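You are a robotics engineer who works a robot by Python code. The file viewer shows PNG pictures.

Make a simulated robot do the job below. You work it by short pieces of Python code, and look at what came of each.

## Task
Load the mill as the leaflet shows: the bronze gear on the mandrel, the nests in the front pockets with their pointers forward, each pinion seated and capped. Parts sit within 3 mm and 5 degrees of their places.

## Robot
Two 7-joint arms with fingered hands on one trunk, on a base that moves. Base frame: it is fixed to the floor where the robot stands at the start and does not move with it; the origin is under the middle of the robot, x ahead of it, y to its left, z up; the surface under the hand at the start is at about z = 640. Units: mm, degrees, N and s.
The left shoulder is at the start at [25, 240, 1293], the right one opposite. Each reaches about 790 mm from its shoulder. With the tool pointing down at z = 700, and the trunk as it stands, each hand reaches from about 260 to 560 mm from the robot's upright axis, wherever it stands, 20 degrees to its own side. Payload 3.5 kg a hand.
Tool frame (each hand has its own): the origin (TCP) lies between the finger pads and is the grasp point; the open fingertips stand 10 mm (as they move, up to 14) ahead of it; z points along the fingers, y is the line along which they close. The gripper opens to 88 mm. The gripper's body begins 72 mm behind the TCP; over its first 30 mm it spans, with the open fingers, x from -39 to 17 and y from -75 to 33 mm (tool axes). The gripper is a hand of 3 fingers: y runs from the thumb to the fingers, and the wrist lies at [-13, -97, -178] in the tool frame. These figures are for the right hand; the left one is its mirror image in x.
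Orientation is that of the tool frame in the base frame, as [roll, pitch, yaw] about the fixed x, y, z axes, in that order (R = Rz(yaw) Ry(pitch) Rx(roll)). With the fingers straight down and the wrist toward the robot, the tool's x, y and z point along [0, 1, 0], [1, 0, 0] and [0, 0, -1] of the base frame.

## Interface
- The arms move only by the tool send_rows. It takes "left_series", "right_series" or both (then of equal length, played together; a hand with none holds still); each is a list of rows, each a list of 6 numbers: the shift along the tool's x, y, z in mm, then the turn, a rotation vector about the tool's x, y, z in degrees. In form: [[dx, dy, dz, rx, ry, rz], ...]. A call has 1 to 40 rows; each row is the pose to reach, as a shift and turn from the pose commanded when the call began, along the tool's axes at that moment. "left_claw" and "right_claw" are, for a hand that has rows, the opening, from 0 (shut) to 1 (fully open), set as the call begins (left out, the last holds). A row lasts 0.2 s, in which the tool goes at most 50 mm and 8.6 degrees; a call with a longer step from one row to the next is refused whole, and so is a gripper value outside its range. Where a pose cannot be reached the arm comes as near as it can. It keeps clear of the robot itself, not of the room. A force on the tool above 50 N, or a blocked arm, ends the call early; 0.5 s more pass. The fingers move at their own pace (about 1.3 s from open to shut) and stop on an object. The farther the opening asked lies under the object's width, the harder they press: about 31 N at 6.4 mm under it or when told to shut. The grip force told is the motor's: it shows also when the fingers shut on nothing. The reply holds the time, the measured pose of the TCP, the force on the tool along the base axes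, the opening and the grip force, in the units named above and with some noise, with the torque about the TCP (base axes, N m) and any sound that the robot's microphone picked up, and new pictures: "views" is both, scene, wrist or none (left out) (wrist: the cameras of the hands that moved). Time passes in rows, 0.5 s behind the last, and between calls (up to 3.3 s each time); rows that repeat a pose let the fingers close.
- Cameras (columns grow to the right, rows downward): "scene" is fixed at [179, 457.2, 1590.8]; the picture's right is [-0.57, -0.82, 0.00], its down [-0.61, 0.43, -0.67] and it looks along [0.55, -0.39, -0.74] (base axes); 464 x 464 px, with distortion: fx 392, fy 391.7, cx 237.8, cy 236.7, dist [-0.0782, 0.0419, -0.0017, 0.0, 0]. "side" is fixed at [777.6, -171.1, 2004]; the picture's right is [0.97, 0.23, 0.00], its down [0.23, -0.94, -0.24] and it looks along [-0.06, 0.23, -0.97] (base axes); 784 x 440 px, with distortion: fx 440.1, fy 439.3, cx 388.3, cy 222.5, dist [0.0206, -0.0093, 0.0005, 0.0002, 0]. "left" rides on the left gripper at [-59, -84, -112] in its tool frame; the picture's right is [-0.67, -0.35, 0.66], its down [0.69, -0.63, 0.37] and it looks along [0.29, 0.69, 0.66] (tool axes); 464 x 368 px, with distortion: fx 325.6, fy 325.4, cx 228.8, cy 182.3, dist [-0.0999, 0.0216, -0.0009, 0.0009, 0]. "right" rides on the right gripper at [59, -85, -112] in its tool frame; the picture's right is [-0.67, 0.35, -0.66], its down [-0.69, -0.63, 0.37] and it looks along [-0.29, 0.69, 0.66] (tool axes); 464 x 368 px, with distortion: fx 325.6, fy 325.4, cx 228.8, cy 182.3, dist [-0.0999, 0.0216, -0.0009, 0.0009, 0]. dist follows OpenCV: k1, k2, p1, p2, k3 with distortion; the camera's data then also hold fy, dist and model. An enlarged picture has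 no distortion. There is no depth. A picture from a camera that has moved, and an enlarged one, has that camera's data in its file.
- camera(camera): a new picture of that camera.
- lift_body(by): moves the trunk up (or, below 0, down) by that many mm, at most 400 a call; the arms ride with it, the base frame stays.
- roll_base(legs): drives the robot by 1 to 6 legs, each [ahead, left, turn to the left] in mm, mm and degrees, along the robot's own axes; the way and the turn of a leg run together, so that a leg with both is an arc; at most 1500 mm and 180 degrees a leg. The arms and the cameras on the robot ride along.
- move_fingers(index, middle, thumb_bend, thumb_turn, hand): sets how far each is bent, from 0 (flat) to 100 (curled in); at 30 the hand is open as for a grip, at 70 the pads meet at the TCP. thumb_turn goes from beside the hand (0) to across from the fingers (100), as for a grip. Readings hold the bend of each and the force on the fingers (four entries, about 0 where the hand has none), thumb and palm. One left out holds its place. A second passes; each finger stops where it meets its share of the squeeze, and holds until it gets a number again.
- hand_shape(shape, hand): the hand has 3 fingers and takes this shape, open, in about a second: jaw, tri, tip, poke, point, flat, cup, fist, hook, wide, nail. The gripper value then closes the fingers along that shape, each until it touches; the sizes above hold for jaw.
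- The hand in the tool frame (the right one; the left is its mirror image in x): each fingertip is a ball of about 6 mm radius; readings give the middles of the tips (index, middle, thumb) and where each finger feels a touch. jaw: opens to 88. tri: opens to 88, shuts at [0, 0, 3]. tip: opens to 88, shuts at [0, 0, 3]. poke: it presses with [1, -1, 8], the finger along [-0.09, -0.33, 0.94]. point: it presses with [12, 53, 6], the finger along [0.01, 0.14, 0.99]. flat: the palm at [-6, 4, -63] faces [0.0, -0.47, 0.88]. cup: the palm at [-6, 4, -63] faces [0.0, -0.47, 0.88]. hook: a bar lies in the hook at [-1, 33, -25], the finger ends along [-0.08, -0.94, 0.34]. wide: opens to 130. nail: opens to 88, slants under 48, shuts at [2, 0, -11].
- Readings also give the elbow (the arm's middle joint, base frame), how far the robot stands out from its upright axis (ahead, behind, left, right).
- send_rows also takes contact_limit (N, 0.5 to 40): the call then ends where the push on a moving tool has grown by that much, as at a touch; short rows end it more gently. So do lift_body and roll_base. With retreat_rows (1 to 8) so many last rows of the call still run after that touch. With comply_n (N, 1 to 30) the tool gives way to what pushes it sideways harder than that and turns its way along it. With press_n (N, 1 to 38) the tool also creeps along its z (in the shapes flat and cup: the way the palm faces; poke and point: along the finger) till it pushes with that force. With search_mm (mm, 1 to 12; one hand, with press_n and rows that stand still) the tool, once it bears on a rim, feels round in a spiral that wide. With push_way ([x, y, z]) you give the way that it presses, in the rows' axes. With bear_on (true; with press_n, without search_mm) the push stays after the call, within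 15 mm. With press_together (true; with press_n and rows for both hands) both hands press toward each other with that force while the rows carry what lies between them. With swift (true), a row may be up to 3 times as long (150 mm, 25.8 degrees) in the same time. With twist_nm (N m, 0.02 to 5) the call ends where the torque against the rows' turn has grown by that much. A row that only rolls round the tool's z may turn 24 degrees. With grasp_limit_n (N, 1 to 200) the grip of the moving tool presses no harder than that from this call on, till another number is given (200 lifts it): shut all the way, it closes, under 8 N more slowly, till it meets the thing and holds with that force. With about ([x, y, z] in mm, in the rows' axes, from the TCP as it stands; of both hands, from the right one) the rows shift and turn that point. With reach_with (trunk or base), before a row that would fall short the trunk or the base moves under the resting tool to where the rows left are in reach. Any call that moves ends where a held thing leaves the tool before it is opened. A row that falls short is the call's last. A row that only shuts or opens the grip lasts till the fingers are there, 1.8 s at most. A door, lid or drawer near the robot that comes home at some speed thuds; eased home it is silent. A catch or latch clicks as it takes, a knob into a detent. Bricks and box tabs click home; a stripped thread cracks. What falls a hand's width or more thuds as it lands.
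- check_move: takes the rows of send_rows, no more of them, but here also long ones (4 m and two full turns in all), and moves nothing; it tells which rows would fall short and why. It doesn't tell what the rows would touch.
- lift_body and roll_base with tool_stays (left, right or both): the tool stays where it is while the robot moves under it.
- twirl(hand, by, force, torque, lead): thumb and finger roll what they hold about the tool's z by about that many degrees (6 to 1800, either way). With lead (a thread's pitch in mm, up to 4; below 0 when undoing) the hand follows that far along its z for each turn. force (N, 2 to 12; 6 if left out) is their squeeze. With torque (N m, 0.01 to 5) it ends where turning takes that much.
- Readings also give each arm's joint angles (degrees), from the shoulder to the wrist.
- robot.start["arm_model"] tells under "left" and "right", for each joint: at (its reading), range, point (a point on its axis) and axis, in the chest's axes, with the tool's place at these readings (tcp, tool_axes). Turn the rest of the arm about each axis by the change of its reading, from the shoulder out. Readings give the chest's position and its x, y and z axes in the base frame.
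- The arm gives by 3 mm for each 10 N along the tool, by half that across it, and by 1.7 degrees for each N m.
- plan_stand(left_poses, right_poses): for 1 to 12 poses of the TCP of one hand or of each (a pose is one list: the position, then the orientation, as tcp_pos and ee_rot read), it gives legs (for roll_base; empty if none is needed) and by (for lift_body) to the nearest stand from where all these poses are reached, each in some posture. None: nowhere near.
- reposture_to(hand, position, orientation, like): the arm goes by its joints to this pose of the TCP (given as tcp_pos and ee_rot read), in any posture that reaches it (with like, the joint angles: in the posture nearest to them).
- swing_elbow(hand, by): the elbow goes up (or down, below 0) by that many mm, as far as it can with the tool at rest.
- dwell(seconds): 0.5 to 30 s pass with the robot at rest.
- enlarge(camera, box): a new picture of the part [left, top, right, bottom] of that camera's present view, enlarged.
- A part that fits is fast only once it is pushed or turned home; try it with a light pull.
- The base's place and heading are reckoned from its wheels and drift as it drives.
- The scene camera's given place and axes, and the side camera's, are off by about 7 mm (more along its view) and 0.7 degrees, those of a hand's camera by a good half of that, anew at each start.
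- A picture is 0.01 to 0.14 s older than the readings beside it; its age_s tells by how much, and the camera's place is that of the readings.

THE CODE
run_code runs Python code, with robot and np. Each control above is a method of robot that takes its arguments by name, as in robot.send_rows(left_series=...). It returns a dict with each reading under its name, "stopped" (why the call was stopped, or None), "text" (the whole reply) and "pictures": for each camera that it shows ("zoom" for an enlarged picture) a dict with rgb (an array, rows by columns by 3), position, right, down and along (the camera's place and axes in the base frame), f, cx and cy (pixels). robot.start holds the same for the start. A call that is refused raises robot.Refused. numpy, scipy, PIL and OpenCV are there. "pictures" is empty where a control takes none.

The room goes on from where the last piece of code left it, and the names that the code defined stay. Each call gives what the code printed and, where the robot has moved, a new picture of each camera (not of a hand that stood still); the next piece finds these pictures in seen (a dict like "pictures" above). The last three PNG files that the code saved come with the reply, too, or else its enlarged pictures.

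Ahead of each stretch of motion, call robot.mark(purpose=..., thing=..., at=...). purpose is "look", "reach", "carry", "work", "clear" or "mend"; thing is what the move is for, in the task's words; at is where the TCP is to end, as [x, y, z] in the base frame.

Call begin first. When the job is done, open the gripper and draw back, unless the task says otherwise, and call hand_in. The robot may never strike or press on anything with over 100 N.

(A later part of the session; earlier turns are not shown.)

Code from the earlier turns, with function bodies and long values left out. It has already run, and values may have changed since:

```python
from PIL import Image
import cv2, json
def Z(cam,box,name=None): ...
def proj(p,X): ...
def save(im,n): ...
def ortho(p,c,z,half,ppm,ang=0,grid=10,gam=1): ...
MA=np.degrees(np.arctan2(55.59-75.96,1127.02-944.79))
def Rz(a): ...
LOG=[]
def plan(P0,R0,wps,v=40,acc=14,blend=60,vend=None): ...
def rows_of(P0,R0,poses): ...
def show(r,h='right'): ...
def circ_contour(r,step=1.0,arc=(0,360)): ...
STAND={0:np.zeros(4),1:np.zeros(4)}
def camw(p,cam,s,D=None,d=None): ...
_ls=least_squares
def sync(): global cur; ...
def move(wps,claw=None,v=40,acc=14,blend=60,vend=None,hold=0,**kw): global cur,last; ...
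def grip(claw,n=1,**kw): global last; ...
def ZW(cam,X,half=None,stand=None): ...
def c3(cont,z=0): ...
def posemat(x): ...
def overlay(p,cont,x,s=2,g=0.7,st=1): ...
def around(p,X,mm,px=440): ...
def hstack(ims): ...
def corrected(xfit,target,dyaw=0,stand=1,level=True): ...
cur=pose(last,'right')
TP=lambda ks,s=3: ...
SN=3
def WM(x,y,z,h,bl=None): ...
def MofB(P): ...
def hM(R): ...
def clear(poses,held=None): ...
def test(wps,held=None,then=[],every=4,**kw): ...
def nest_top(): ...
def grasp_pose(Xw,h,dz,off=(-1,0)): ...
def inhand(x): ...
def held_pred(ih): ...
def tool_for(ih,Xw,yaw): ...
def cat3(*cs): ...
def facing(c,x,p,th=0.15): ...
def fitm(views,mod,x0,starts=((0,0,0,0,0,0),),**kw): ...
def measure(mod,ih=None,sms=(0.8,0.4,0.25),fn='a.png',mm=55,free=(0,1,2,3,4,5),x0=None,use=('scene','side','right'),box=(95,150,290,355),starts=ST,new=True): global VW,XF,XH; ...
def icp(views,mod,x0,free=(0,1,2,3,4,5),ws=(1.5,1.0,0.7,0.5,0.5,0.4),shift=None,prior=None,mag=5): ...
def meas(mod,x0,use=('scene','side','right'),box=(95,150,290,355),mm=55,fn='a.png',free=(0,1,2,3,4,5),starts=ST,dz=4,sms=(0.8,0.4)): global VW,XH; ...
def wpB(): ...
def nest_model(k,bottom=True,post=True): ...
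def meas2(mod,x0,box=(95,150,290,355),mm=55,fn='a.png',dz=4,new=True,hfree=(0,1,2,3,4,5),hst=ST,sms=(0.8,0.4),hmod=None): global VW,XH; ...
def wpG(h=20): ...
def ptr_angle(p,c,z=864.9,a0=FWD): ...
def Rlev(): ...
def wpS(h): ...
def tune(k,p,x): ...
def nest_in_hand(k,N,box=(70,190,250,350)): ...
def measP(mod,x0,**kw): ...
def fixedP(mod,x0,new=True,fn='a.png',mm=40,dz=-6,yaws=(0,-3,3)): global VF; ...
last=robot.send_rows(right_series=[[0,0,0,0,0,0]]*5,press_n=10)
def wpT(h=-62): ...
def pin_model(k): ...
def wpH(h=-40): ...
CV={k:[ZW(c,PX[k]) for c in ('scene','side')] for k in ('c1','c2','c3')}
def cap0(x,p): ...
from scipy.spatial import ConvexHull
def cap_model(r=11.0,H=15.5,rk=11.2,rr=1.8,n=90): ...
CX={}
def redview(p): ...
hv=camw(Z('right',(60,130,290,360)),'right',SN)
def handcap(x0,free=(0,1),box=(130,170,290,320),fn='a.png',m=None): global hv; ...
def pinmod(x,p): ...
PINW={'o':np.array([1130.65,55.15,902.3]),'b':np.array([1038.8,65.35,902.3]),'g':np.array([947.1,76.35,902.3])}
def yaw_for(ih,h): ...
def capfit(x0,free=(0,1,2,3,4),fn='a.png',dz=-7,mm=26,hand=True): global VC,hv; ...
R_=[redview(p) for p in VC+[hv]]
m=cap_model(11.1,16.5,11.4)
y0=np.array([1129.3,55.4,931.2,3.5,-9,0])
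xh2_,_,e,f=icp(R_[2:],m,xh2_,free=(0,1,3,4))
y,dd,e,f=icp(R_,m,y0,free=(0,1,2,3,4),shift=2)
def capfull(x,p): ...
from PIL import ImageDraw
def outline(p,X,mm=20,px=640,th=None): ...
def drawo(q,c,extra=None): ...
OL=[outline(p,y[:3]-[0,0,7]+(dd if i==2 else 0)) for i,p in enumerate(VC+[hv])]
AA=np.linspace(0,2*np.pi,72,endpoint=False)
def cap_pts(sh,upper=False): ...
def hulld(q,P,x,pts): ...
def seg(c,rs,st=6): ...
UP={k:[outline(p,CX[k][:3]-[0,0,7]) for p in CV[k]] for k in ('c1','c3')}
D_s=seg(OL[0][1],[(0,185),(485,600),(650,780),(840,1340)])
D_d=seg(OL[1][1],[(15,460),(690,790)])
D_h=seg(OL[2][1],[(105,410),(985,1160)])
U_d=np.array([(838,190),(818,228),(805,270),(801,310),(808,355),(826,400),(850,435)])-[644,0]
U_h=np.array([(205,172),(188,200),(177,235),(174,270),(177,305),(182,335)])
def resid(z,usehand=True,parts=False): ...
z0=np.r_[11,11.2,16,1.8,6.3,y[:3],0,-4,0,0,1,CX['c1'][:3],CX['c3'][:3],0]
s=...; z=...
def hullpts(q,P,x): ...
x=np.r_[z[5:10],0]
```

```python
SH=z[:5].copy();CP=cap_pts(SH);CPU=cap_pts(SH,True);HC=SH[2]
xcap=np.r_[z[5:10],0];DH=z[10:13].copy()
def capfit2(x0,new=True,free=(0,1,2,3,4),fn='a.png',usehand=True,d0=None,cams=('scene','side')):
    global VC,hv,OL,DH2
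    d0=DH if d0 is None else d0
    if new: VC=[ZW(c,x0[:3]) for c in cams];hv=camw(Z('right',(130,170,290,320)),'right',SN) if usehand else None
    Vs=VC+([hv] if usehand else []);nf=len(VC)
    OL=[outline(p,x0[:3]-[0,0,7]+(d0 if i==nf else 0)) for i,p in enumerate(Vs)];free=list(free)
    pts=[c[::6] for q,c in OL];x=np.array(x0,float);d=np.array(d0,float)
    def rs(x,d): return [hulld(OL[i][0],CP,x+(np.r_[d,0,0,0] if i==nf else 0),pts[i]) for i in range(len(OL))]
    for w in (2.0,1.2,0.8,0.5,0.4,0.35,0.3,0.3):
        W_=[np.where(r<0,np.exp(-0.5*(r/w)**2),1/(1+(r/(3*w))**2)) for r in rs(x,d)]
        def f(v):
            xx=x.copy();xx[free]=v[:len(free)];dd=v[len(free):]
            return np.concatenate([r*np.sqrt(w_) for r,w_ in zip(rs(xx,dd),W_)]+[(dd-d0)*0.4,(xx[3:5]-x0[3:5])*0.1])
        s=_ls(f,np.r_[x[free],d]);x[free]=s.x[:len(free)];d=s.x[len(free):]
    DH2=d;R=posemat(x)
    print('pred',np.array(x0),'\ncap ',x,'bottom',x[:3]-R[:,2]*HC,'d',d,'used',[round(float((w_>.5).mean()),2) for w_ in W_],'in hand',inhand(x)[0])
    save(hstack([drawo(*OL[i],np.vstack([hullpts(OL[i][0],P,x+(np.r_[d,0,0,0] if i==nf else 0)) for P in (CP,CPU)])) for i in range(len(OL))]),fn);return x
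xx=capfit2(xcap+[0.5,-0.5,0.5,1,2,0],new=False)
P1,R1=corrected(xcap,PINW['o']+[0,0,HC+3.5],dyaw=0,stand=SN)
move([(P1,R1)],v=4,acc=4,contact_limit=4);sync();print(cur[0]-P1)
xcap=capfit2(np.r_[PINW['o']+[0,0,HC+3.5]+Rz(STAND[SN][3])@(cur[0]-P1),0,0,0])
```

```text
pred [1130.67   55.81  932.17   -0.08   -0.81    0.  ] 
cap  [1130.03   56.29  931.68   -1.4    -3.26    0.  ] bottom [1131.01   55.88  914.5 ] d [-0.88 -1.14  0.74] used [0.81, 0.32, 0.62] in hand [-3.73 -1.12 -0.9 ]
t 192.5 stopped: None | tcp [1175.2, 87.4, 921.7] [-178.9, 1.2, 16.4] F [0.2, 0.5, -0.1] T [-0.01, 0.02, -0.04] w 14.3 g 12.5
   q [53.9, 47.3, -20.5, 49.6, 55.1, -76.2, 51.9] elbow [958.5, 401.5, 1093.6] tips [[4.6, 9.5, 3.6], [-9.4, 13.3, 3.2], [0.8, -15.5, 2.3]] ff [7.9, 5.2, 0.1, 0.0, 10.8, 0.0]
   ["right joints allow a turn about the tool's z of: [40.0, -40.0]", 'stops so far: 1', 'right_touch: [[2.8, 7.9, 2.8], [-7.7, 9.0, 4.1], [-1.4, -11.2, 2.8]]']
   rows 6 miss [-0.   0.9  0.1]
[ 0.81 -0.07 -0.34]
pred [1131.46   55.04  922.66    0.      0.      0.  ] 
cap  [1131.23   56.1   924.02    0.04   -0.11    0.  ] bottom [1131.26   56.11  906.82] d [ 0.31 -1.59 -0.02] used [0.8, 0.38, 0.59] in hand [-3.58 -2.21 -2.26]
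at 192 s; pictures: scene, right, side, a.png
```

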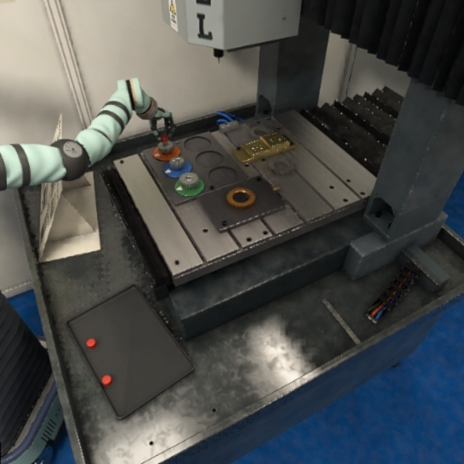

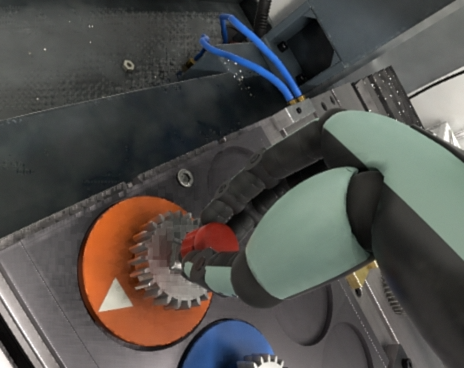

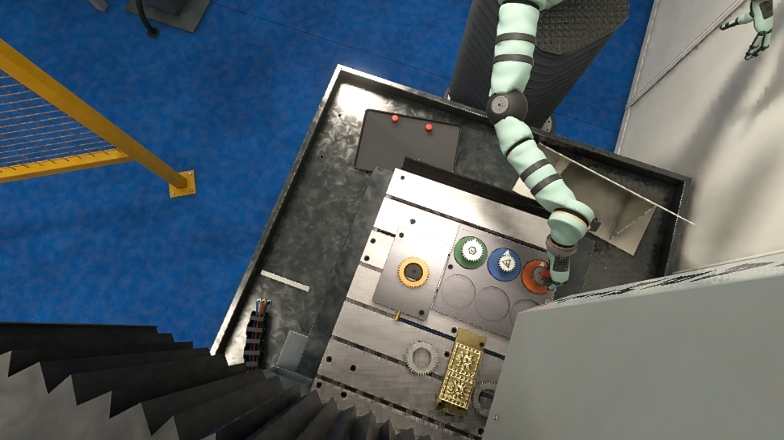

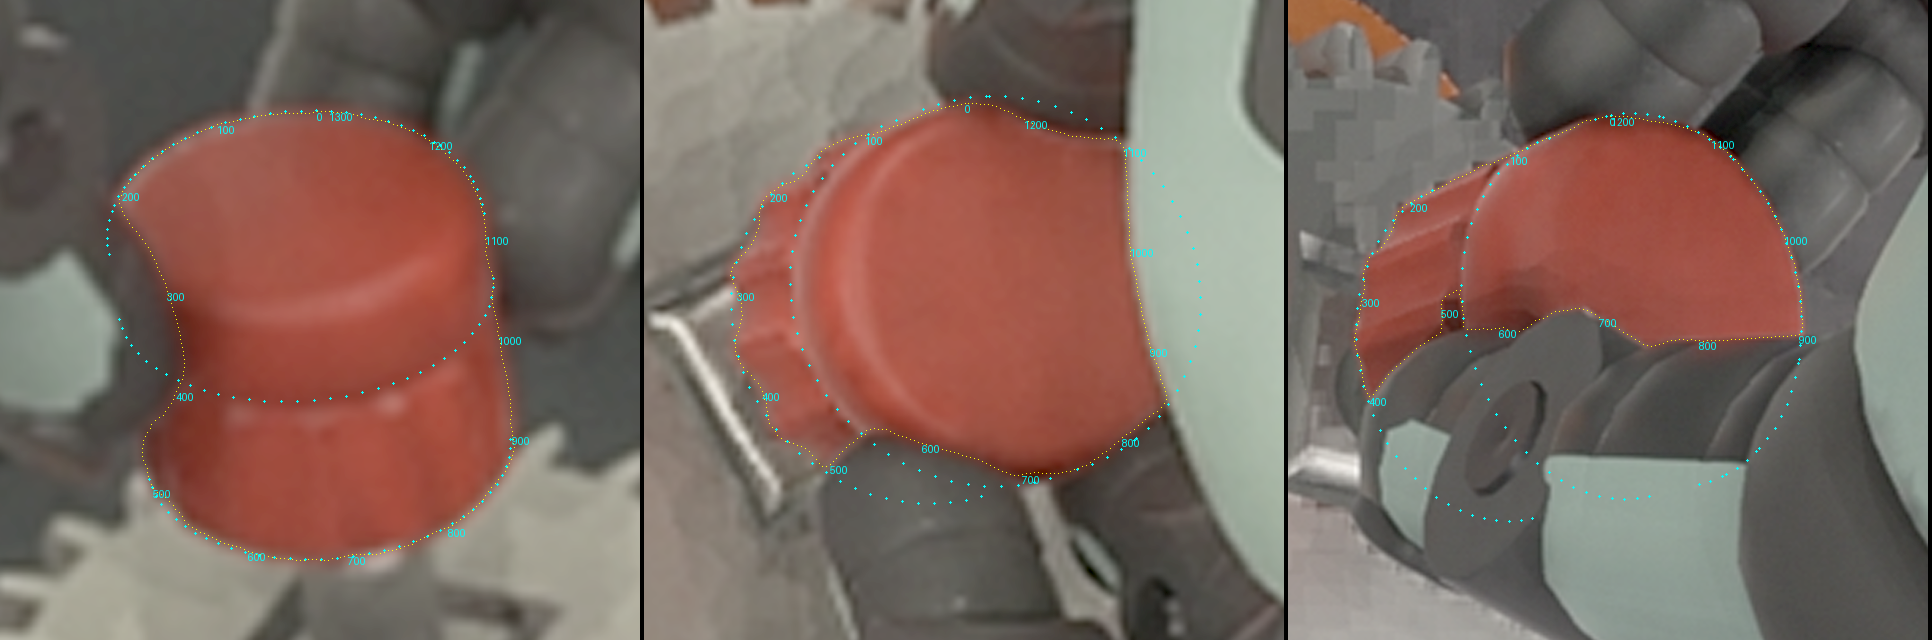

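```python
P2,R2=corrected(xcap,np.r_[PINW['o'][:2],892.7+HC],dyaw=0,stand=SN)
robot.mark(purpose='work',thing='push the first cap onto the pin',at=[float(a) for a in P2])
move([(P2+[0,0,12],R2,0.7),(P2-[0,0,3],R2)],v=2.2,acc=2.2,contact_limit=10);sync();print(cur[0]-P2);print(last['text'][:600])
xcap=capfit2(np.r_[PINW['o'][:2],892.7+HC+max(0,(cur[0]-P2)[2]),0,0,0])
```

```text
t 194.8 stopped: None | tcp [1175.5, 86.4, 906.2] [-179.0, 1.1, 16.3] F [0.9, 0.2, 5.7] T [-0.02, -0.05, 0.04] w 14.0 g 17.9
   q [53.7, 46.3, -21.0, 47.2, 53.8, -73.1, 50.6] elbow [961.3, 400.6, 1089.4] tips [[4.0, 9.8, 2.6], [-9.3, 11.4, 3.0], [-0.2, -13.4, 1.6]] ff [10.8, 7.9, 0.0, 0.0, 15.3, 0.0]
   ["right joints allow a turn about the tool's z of: [40.0, -40.0]", 'stops so far: 1', 'right_touch: [[3.5, 6.6, 3.0], [-7.6, 9.2, 3.2], [-1.8, -11.2, 3.4]]']
   rows 9 miss [0.  0.9 2. ]
[-0.76  1.08 -0.2 ]
time_s: 194.8
left_tcp_pos: [1503.6, 799.8, 999.1]
left_ee_rot: [-179.9, 0.2, 46.3]
left_wrist_force: [0.0, -0.3, -0.6]
left_ft_torque: [0.01, 0.01, -0.01]
left_grip_width: 87.6
left_gripper_force: 0.1
left_shape: jaw
left_bend: [30.0, 30.0, 30.0, 97.0]
left_finger forces: [0.0, 0.0, 0.0, 0.0, 0.1, 0.0]
left_fingertips: [[-4.9, 48.5, 1.2], [8.8, 49.7, 2.8], [0.1, -49.8, 0.3]]
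left_joint angles: [34.5, 78.4, -29.1, 142.2, 79.5, -97.5, 98.1]
left_elbow: [1515.7, 1156.4, 1150.4]
right_tcp_pos: [1175.5, 86.4, 906.2]
right_ee_rot: [-179.0, 1.1, 16.3]
right_wrist_force: [0.9, 0.2, 5.7]
right_ft_torq
pred [1130.65   55.15  909.91    0.      0.      0.  ] 
cap  [1130.52   55.53  910.59   -0.03    0.85    0.  ] bottom [1130.27   55.52  893.38] d [0.99 5.19 5.72] used [0.53, 0.31, 0.38] in hand [-3.2  -1.37 -3.18]
at 195 s; pictures: scene, right, side, a.png
```

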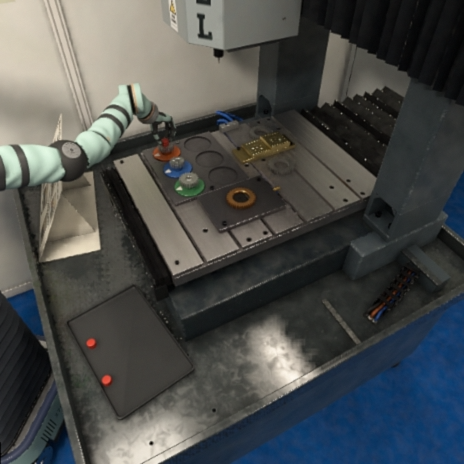

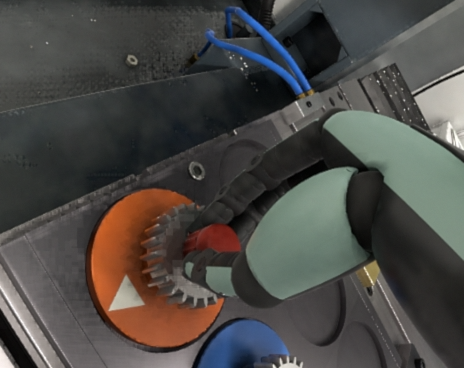

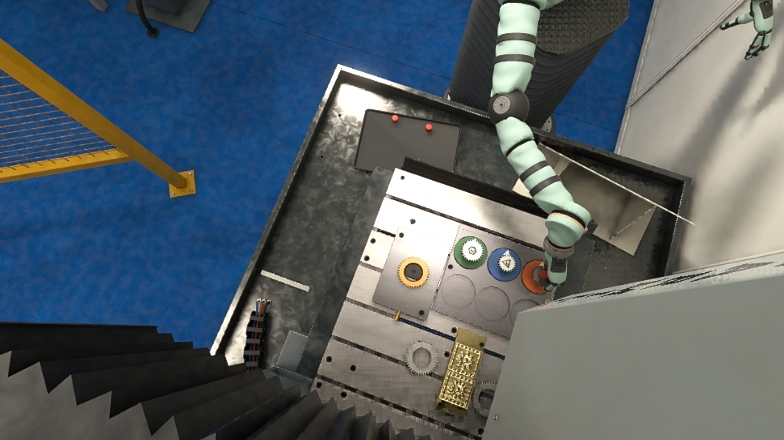

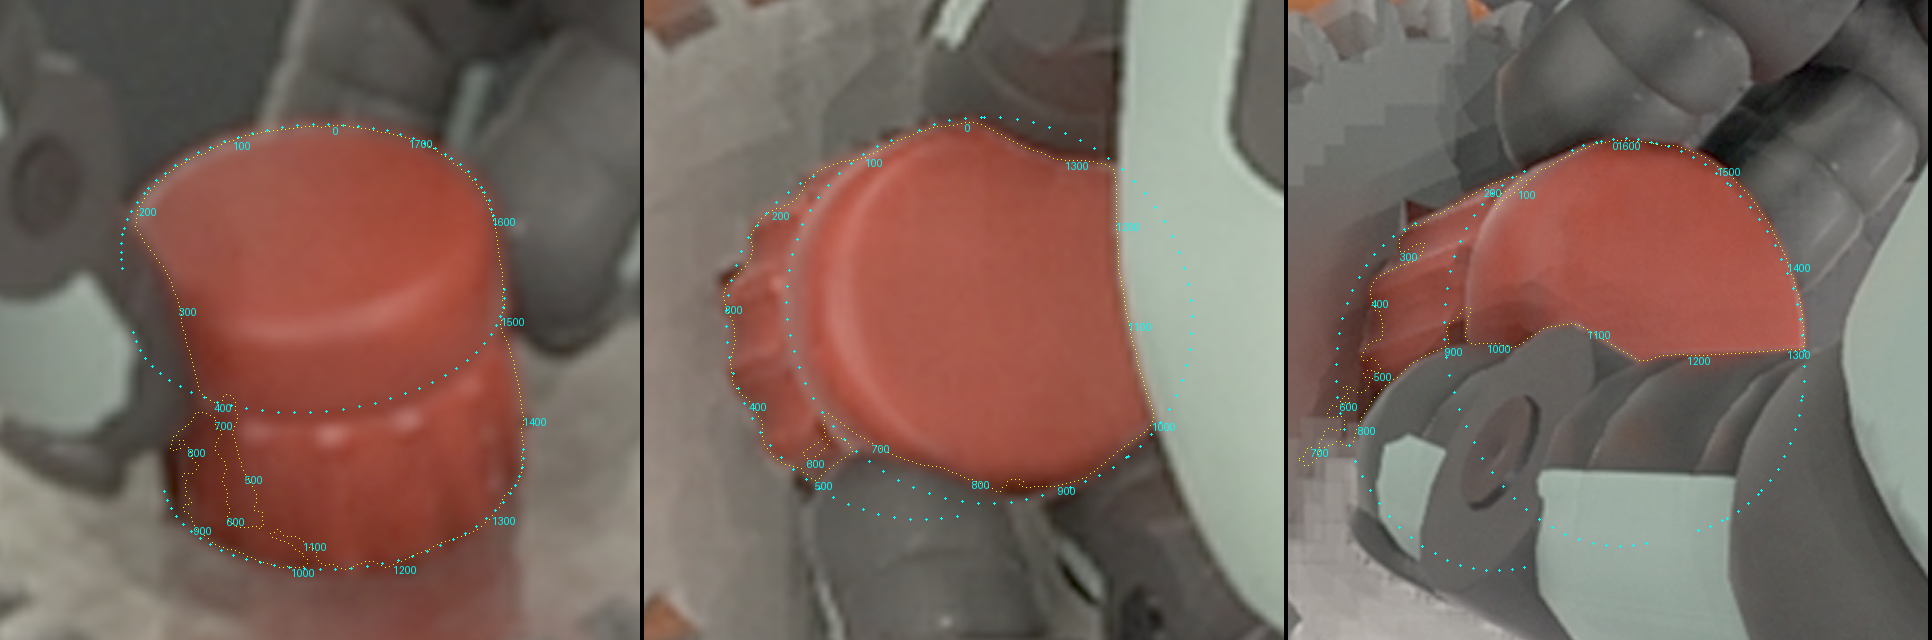

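```python
Pb=cur[0].copy()
last=robot.send_rows(right_series=[[0,0,0,0,0,0]]*4,press_n=14,push_way=[float(a) for a in cur[1].T@np.array([0,0,-1.])]);LOG.append(last);show(last)
sync();print(cur[0]-Pb)
print([l for l in last['text'].split('\n') if not l.startswith('left') and not l.startswith('right_')])
xcap=capfit2(xcap*[1,1,1,0,0,0],usehand=False)
```

```text
t 195.8 stopped: None | tcp [1175.1, 87.1, 906.3] [-179.1, 1.1, 16.4] F [-0.2, -2.1, 12.9] T [0.01, 0.03, 0.0] w 13.5 g 17.9
   q [53.8, 46.0, -21.1, 46.8, 53.5, -72.5, 50.4] elbow [963.2, 401.2, 1089.4] tips [[4.0, 9.8, 2.6], [-10.2, 13.4, 2.7], [-0.2, -13.4, 1.6]] ff [12.3, 9.8, 0.1, 0.0, 17.3, 0.0]
   ["right joints allow a turn about the tool's z of: [40.0, -40.0]", 'heard: snap', 'stops so far: 1', 'right_mean force: [0.2, -1.06, 10.23]', 'right_touch: [[1.9, 7.9, 3.2], [-8.4, 9.8, 3.6], [-0.6, -10.8, 2.8]]']
[0.61 0.25 0.69]
['time_s: 195.8', "right joints allow a turn about the tool's z of: [40.0, -40.0]", 'trunk travel left (down, up): [-271.0, 183.0]', 'robot x, y, heading: [1042.9, 891.5, -43.9]', 'stands out: [688.0, 258.0, 586.0, 525.0]', 'chest position: [1044.5, 889.7, 1197.0]', 'chest axes: [[0.7185, -0.6896, -0.0905], [0.6924, 0.7215, -0.001], [0.066, -0.0619, 0.9959]]', 'heard: snap', 'stops so far: 1']
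pred [1130.52   55.53  910.59   -0.      0.      0.  ] 
cap  [1130.37   55.64  910.38   -0.      0.51    0.  ] bottom [1130.21   55.64  893.18] d [-0.82 -1.27  0.78] used [0.62, 0.4] in hand [-3.96 -1.42 -2.27]
at 196 s; pictures: scene, side, a.png
```

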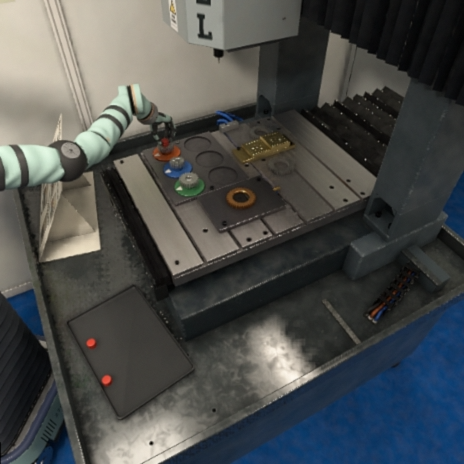

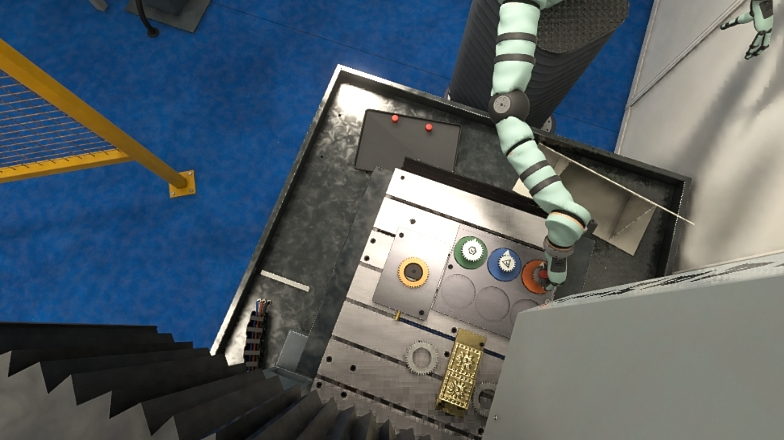

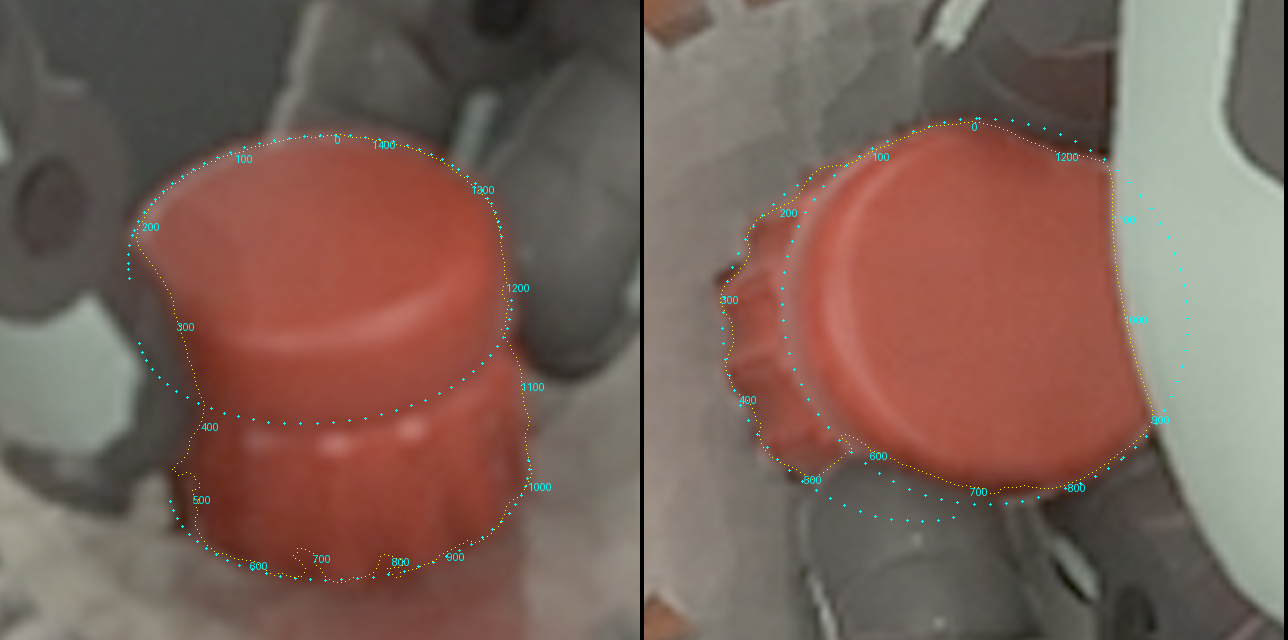

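```python
CAPO=xcap.copy()
Pg,Rg=grasp_pose(np.r_[CX['c2'][:2]+[0.2,-1.3],662.6],-25,-4.0,off=(-1.5,0));print(Pg,MofB(Pg))
wps=[(cur[0]+[0,0,58],cur[1],25),WM(880,275,965,-60,120),WM(680,435,940,-48,70),WM(690,560,800,-30,60),(Pg+[0,0,64],Rg,20),(Pg+[0,0,38],Rg)]
test(wps,then=[(Pg,Rg)],every=50)
o=ortho(ZW('side',CX['c2'][:3]),(610,470),(810,550),650,4) if False else None
```

```text
[784.67 520.11 658.24] [701.16 585.68 658.6 ]
rows 24 clear {'table': 52, 'plate': 37, 'bellow': 59, 'rimF': 50, 'pins': 19}
0 [1121.  181.  916.] -70 err 0.0 [ 54.  46. -21.  47.  54. -74.  51.] elb [ 887.  479. 1093.] wr [1081.  266. 1095.]
23 [701. 586. 697.] -25 err 0.0 [-33.  -4.  52. 104.  92. -89. -59.] elb [681. 884. 946.] wr [608. 615. 874.]
every row is in reach
at 196 s; pictures: scene, side
```

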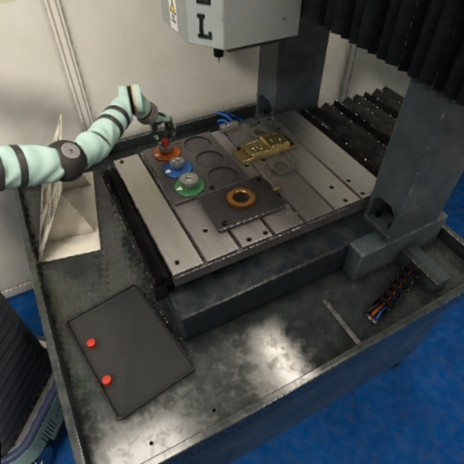

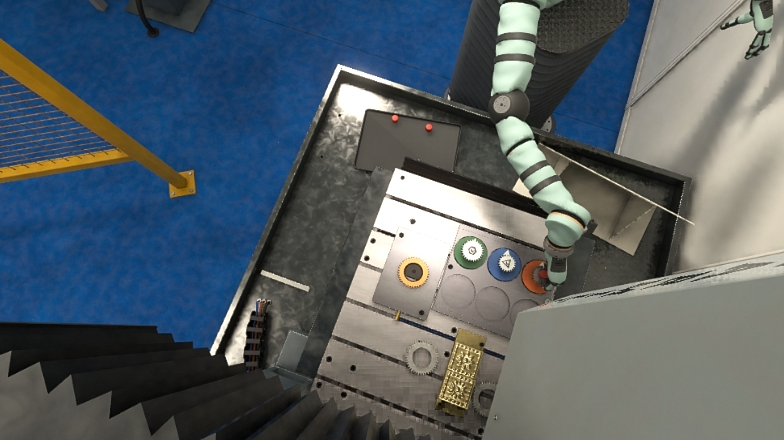

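```python
ims=[]
for k,h in (('c2',-25),('c1',5)):
    p=ZW('scene',CX[k][:3]);im=ortho(p,CX[k][:3],649,50,6,ang=MA,gam=0.6).copy()
    for tx,ty in ((0,-26),(5,26),(-9,26)):
        a=np.radians(h);v=np.array([np.cos(a),np.sin(a)])*ty+np.array([-np.sin(a),np.cos(a)])*(tx+1.5)
        cv2.circle(im,(int(300+v[0]*6),int(300-v[1]*6)),42,(255,255,0),1)
    ims.append(im)
save(hstack(ims),'a.png')
```

```text
at 196 s; pictures: a.png
```

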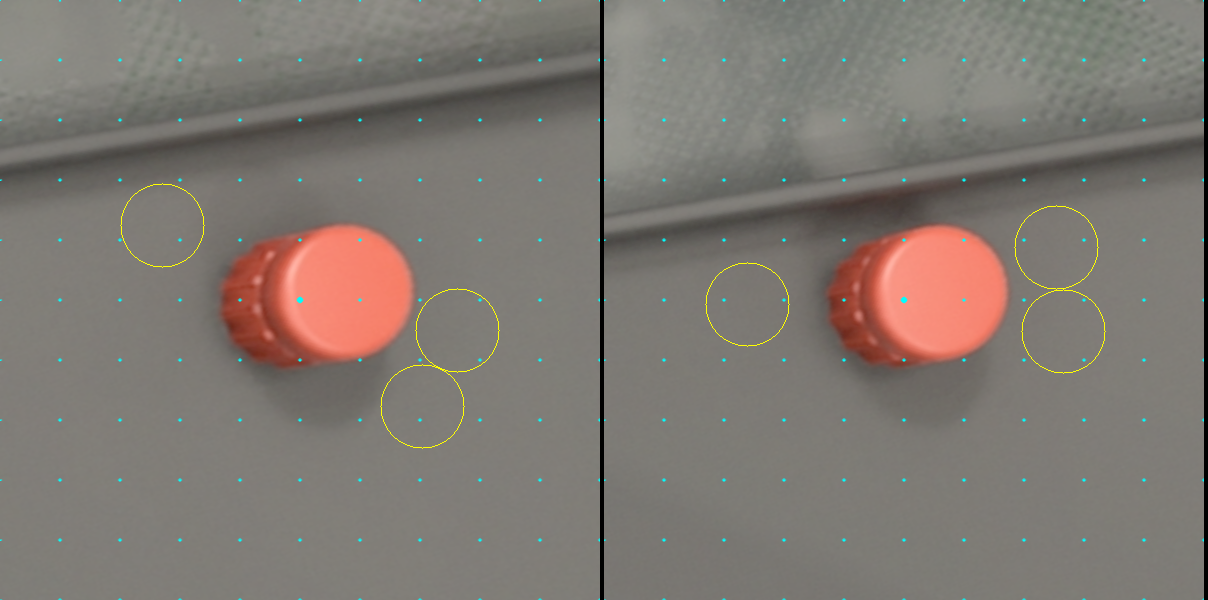

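```python
robot.mark(purpose='clear',thing='first cap',at=[float(a) for a in cur[0]+[0,0,58]])
grip(0.44);sync()
Pg,Rg=grasp_pose(np.r_[CX['c2'][:2]+[0.2,-1.3],662.6],-20,-4.0,off=(-1.5,0))
wps=[(cur[0]+[0,0,58],cur[1],25),WM(880,275,965,-60,120),WM(680,435,940,-46,70),WM(690,560,800,-27,60),(Pg+[0,0,66],Rg,20),(Pg+[0,0,40],Rg)]
robot.mark(purpose='reach',thing='second cap',at=[float(a) for a in Pg])
move(wps);sync()
def handcap2(x0,free=(0,1),box=(60,130,290,360),fn='b.png',new=True):
    global hv
    if new: hv=camw(Z('right',box),'right',SN)
    q,c=outline(hv,x0[:3]-[0,0,7],mm=24);pts=c[::6];x=np.array(x0,float);free=list(free)
    for w in (3,2.0,1.2,0.8,0.5,0.4,0.3,0.3):
        r=hulld(q,CP,x,pts);W_=np.where(r<0,np.exp(-0.5*(r/w)**2),1/(1+(r/(3*w))**2))
        def f(v):
            xx=x.copy();xx[free]=v;return hulld(q,CP,xx,pts)*np.sqrt(W_)
        x[free]=_ls(f,x[free]).x
    print('hand',x,'used',round(float((W_>.5).mean()),2),'in hand',inhand(x)[0])
    save(drawo(q,c,np.vstack([hullpts(q,P,x) for P in (CP,CPU)])),fn);return x
xc=handcap2(np.r_[CX['c2'][:2],662.6,0,0,0]);handcap2(xc,free=(0,1,2),new=False)
x=capfit2(CAPO,usehand=False)
```

```text
t 198.5 stopped: None | tcp [1176.6, 84.9, 908.1] [-179.0, 1.3, 16.2] F [-0.4, -0.2, -0.3] T [-0.01, -0.03, 0.0] w 38.3 g 0.0
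   q [53.8, 46.3, -20.9, 47.5, 53.7, -73.3, 50.7] elbow [959.8, 400.8, 1088.9] tips [[4.6, 24.4, 3.1], [-8.9, 24.4, 3.0], [-1.5, -25.5, 2.3]] ff [0.0, 0.0, 0.0, 0.1, 0.1, 0.0]
   ["right joints allow a turn about the tool's z of: [40.0, -40.0]", 'stops so far: 1', 'right_mean force: [-0.32, 0.39, 0.11]']
t 204.4 stopped: None | tcp [780.8, 520.1, 690.9] [-179.8, -0.1, 66.1] F [0.1, -0.8, 0.2] T [0.01, 0.01, -0.03] w 38.0 g 0.1
   q [-44.5, 11.8, 32.7, 100.5, 98.2, -68.7, -64.9] elbow [703.1, 805.6, 996.4] tips [[4.6, 24.4, 3.1], [-8.9, 24.4, 3.0], [-1.5, -25.5, 2.3]] ff [0.0, 0.1, 0.0, 0.0, 0.0, 0.0]
   ["right joints allow a turn about the tool's z of: [40.0, -340.0]", 'stops so far: 1']
   rows 24 miss [-3.7 -0.1 -7.3]
hand [760.78 502.85 662.6    0.     0.     0.  ] used 0.77 in hand [ 0.63  2.65 27.57]
hand [761.11 502.28 661.66   0.     0.     0.  ] used 0.78 in hand [ 0.27  3.2  28.51]
pred [1130.37   55.64  910.38   -0.      0.51    0.  ] 
cap  [1130.37   55.27  911.13   -0.12   -1.23    0.  ] bottom [1130.74   55.24  893.93] d [-0.82 -1.27  0.78] used [0.99, 0.85] in hand [-235.43  531.83 -223.31]
at 204 s; pictures: scene, right, side, b.png, a.png
```

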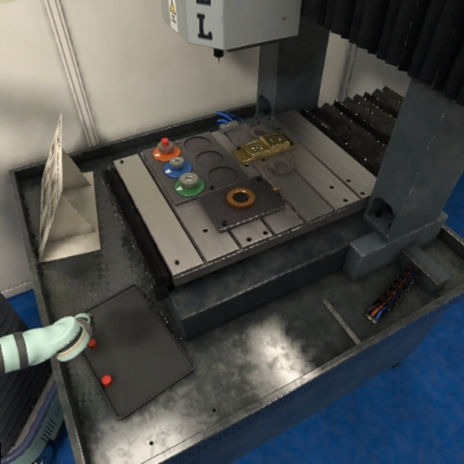

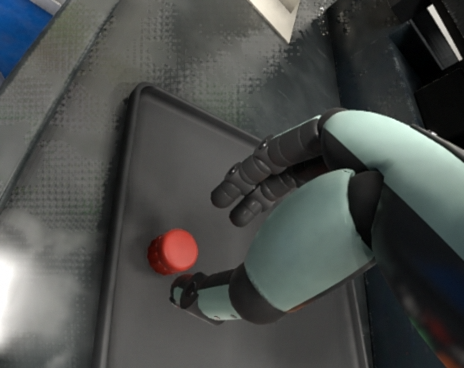

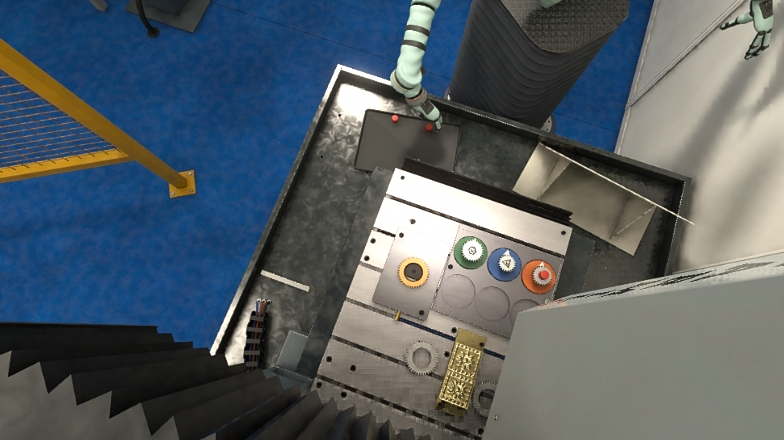

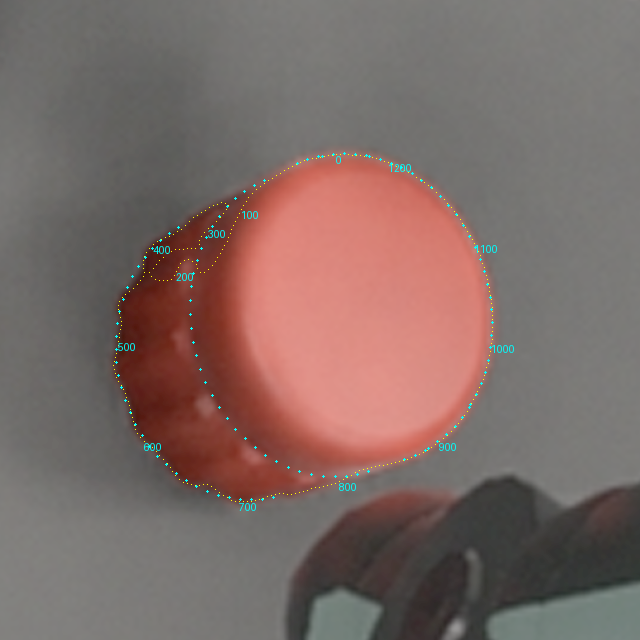

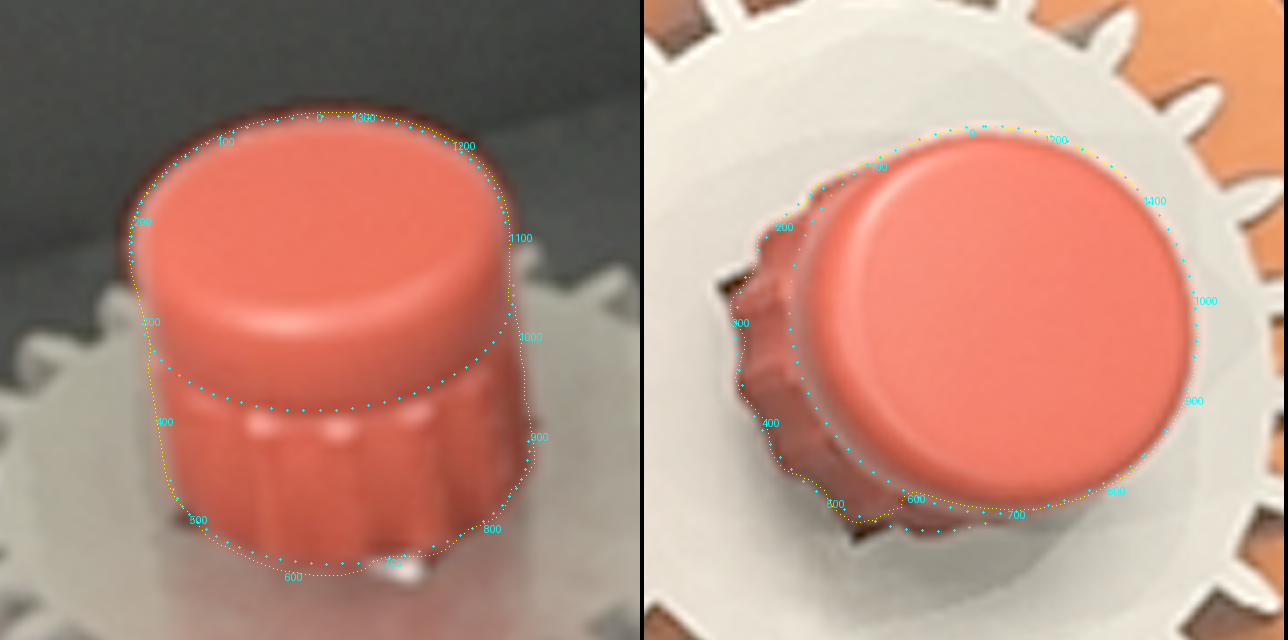

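```python
Pg,Rg=grasp_pose(np.r_[xc[:2],662.6],-20,-4.0,off=(-1.5,0))
move([(Pg+[0,0,18],Rg,10),(Pg+[0,0,0.5],Rg)],v=12,acc=8,vend=3,contact_limit=8)
sync();print('settled miss',cur[0]-Pg)
xc=handcap2(xc,box=(130,170,290,320))
```

```text
t 206.3 stopped: None | tcp [783.7, 520.6, 659.5] [-179.8, -0.1, 66.1] F [-0.3, 0.5, 0.2] T [0.01, -0.01, 0.0] w 38.0 g 0.0
   q [-42.4, 12.9, 29.4, 94.5, 98.1, -63.9, -70.1] elbow [705.4, 795.7, 987.4] tips [[4.6, 24.4, 3.1], [-8.9, 24.4, 3.0], [-1.5, -25.5, 2.3]] ff [0.1, 0.0, 0.1, 0.0, 0.0, 0.1]
   ["right joints allow a turn about the tool's z of: [40.0, -340.0]", 'stops so far: 1']
   rows 6 miss [-0.5  0.5  0.8]
settled miss [0.13 0.45 2.36]
hand [760.6  502.85 662.6    0.     0.     0.  ] used 0.97 in hand [-2.03 -0.11 -1.64]
at 206 s; pictures: scene, right, side, b.png
```

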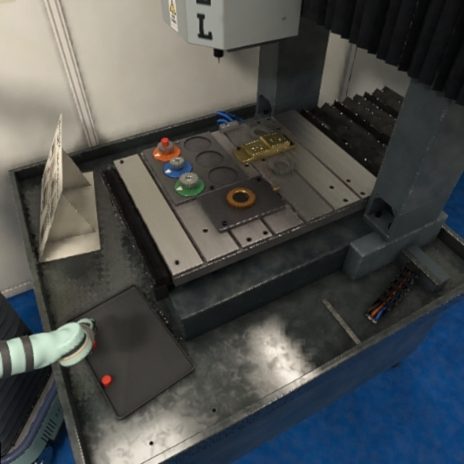

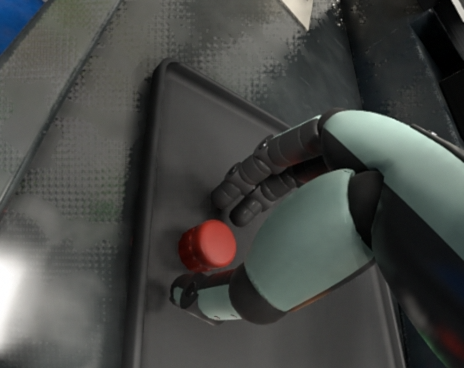

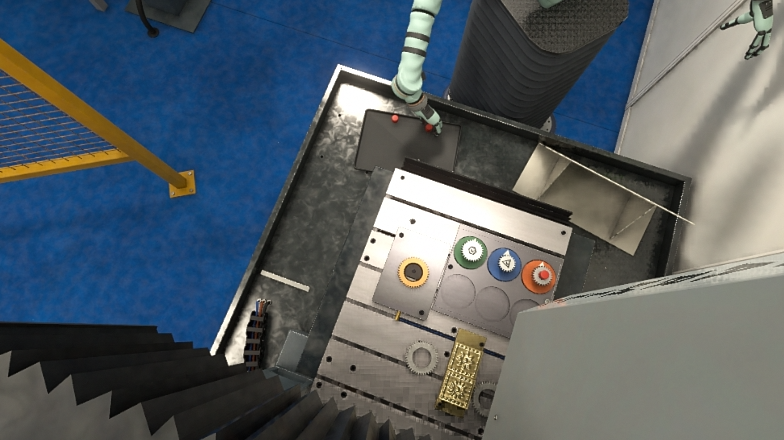

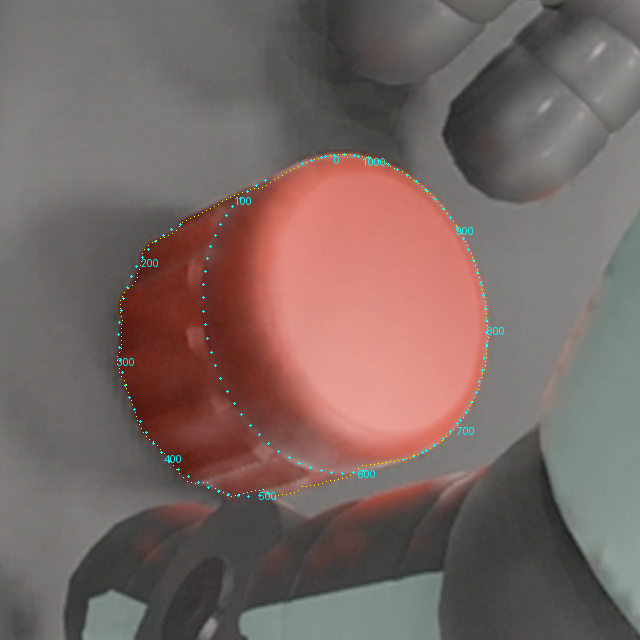

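```python
move([(cur[0]+[0,0,-2.8]+cur[1]@np.array([-0.5,0,0]),cur[1])],claw=0.0,v=3,acc=3,hold=5,grasp_limit_n=7.5)
sync();xc=handcap2(xc,box=(130,170,290,320));x=handcap2(xc,new=False,free=(0,1,3,4))
```

```text
t 208.1 stopped: None | tcp [784.8, 520.6, 658.6] [-179.8, 0.0, 66.1] F [0.6, 0.1, -0.4] T [-0.01, 0.0, 0.02] w 14.9 g 5.5
   q [-42.1, 12.8, 29.3, 93.9, 98.0, -63.7, -70.6] elbow [705.4, 793.8, 984.2] tips [[5.2, 12.5, 2.8], [-10.0, 12.6, 4.6], [1.3, -15.4, 3.1]] ff [2.3, 3.1, 0.0, 0.0, 5.4, 0.0]
   ["right joints allow a turn about the tool's z of: [40.0, -350.0]", 'stops so far: 1', 'right_mean force: [0.15, -0.07, 0.21]', 'right_touch: [[3.2, 8.8, 3.7], [-8.0, 8.6, 4.2], [-0.3, -11.0, 3.0]]']
   rows 7 miss [0.6 0.5 0.8]
hand [762.28 502.7  662.6    0.     0.     0.  ] used 0.37 in hand [-2.13  0.33 -4.49]
hand [762.19 502.62 662.6    0.39  -0.66   0.  ] used 0.39 in hand [-2.25  0.28 -4.49]
at 208 s; pictures: scene, right, side, b.png
```

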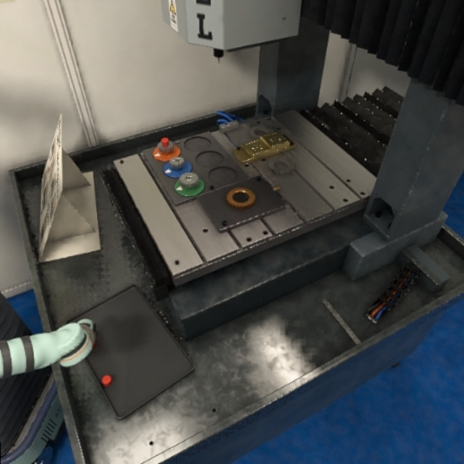

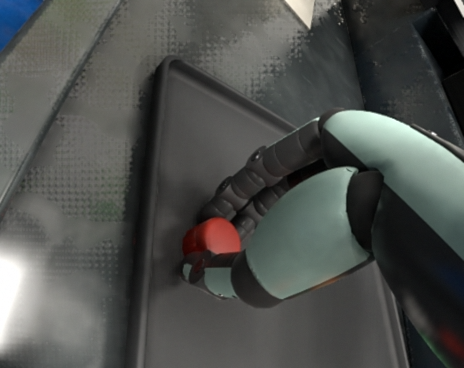

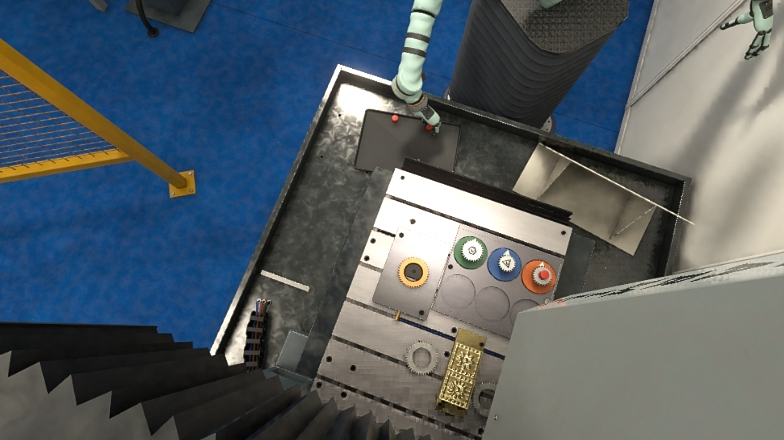

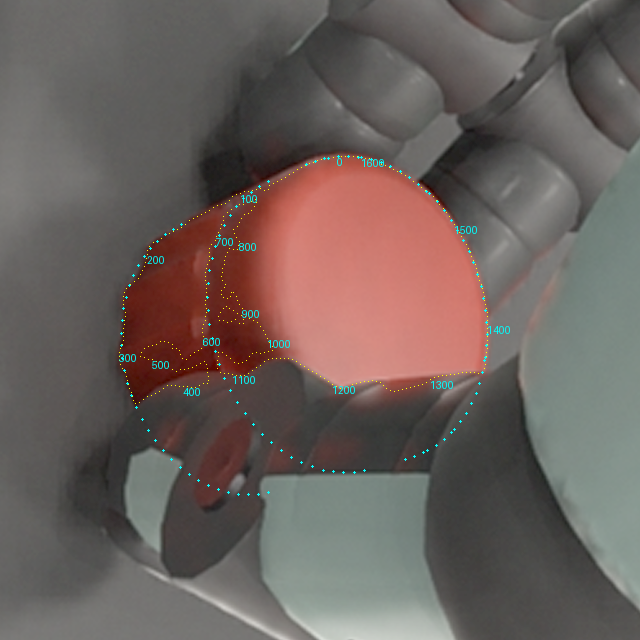

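```python
ihc=inhand(xc)
Pt,Rt=tool_for(ihc,PINW['b']+[0,0,HC+14],yaw_for(ihc,-68));print(Pt,MofB(Pt),hM(Rt))
wps=[(cur[0]+[0,0,45],cur[1],25),WM(690,560,800,-30,60),WM(680,435,940,-48,70),WM(850,275,958,-62,120),(Pt+[0,0,22],Rt,22),(Pt,Rt)]
ps=plan(cur[0],cur[1],wps,40,14,60,None);cl=clear(ps,(12,13));t=robot.check_move(right_series=rows_of(cur[0],cur[1],ps+[(Pt-[0,0,26],Rt)]))['text'].split('\nright fingertips')[0];print(len(ps),cl,t)
if 'every row is in reach' in t and min(cl.values())>=10:
    robot.mark(purpose='carry',thing='second cap onto the pin of the blue nest',at=[float(a) for a in (Pt-[0,0,24])])
    move(wps);sync()
    xcap=capfit2(held_pred(ihc)-np.r_[0,0,1,0,0,0],d0=np.array([0,-1,0.5]))
```

```text
[1081.24   93.98  928.66] [1026.96  181.46  929.02] -68.0
22 {'plate': 49, 'bellow': 59, 'rimF': 56, 'pins': 13} every row is in reach
t 213.5 stopped: None | tcp [1080.0, 94.5, 930.3] [-179.8, 0.4, 17.9] F [1.3, 0.1, 0.0] T [0.01, 0.0, -0.02] w 15.0 g 8.0
   q [36.8, 59.3, -12.7, 68.1, 64.3, -77.1, 50.6] elbow [855.9, 405.0, 1080.1] tips [[4.8, 11.9, 2.9], [-9.4, 13.3, 3.2], [-0.2, -14.9, 2.7]] ff [3.0, 3.9, 0.0, 0.0, 6.3, 0.1]
   ["right joints allow a turn about the tool's z of: [80.0, -60.0]", 'stops so far: 1', 'right_touch: [[2.0, 8.8, 2.4], [-8.0, 9.2, 3.5], [-0.6, -11.6, 2.2]]']
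   rows 22 miss [-1.2  0.5  1.6]
pred [1039.13   65.6   932.98   -0.02    0.21  -48.1 ] 
cap  [1037.4    67.39  932.62   -4.68   -5.21  -48.1 ] bottom [1038.96   65.99  915.54] d [ 0.1  -1.06  1.12] used [0.21, 0.19, 0.48] in hand [-3.32 -1.86 -3.12]
at 214 s; pictures: scene, right, side, a.png
```

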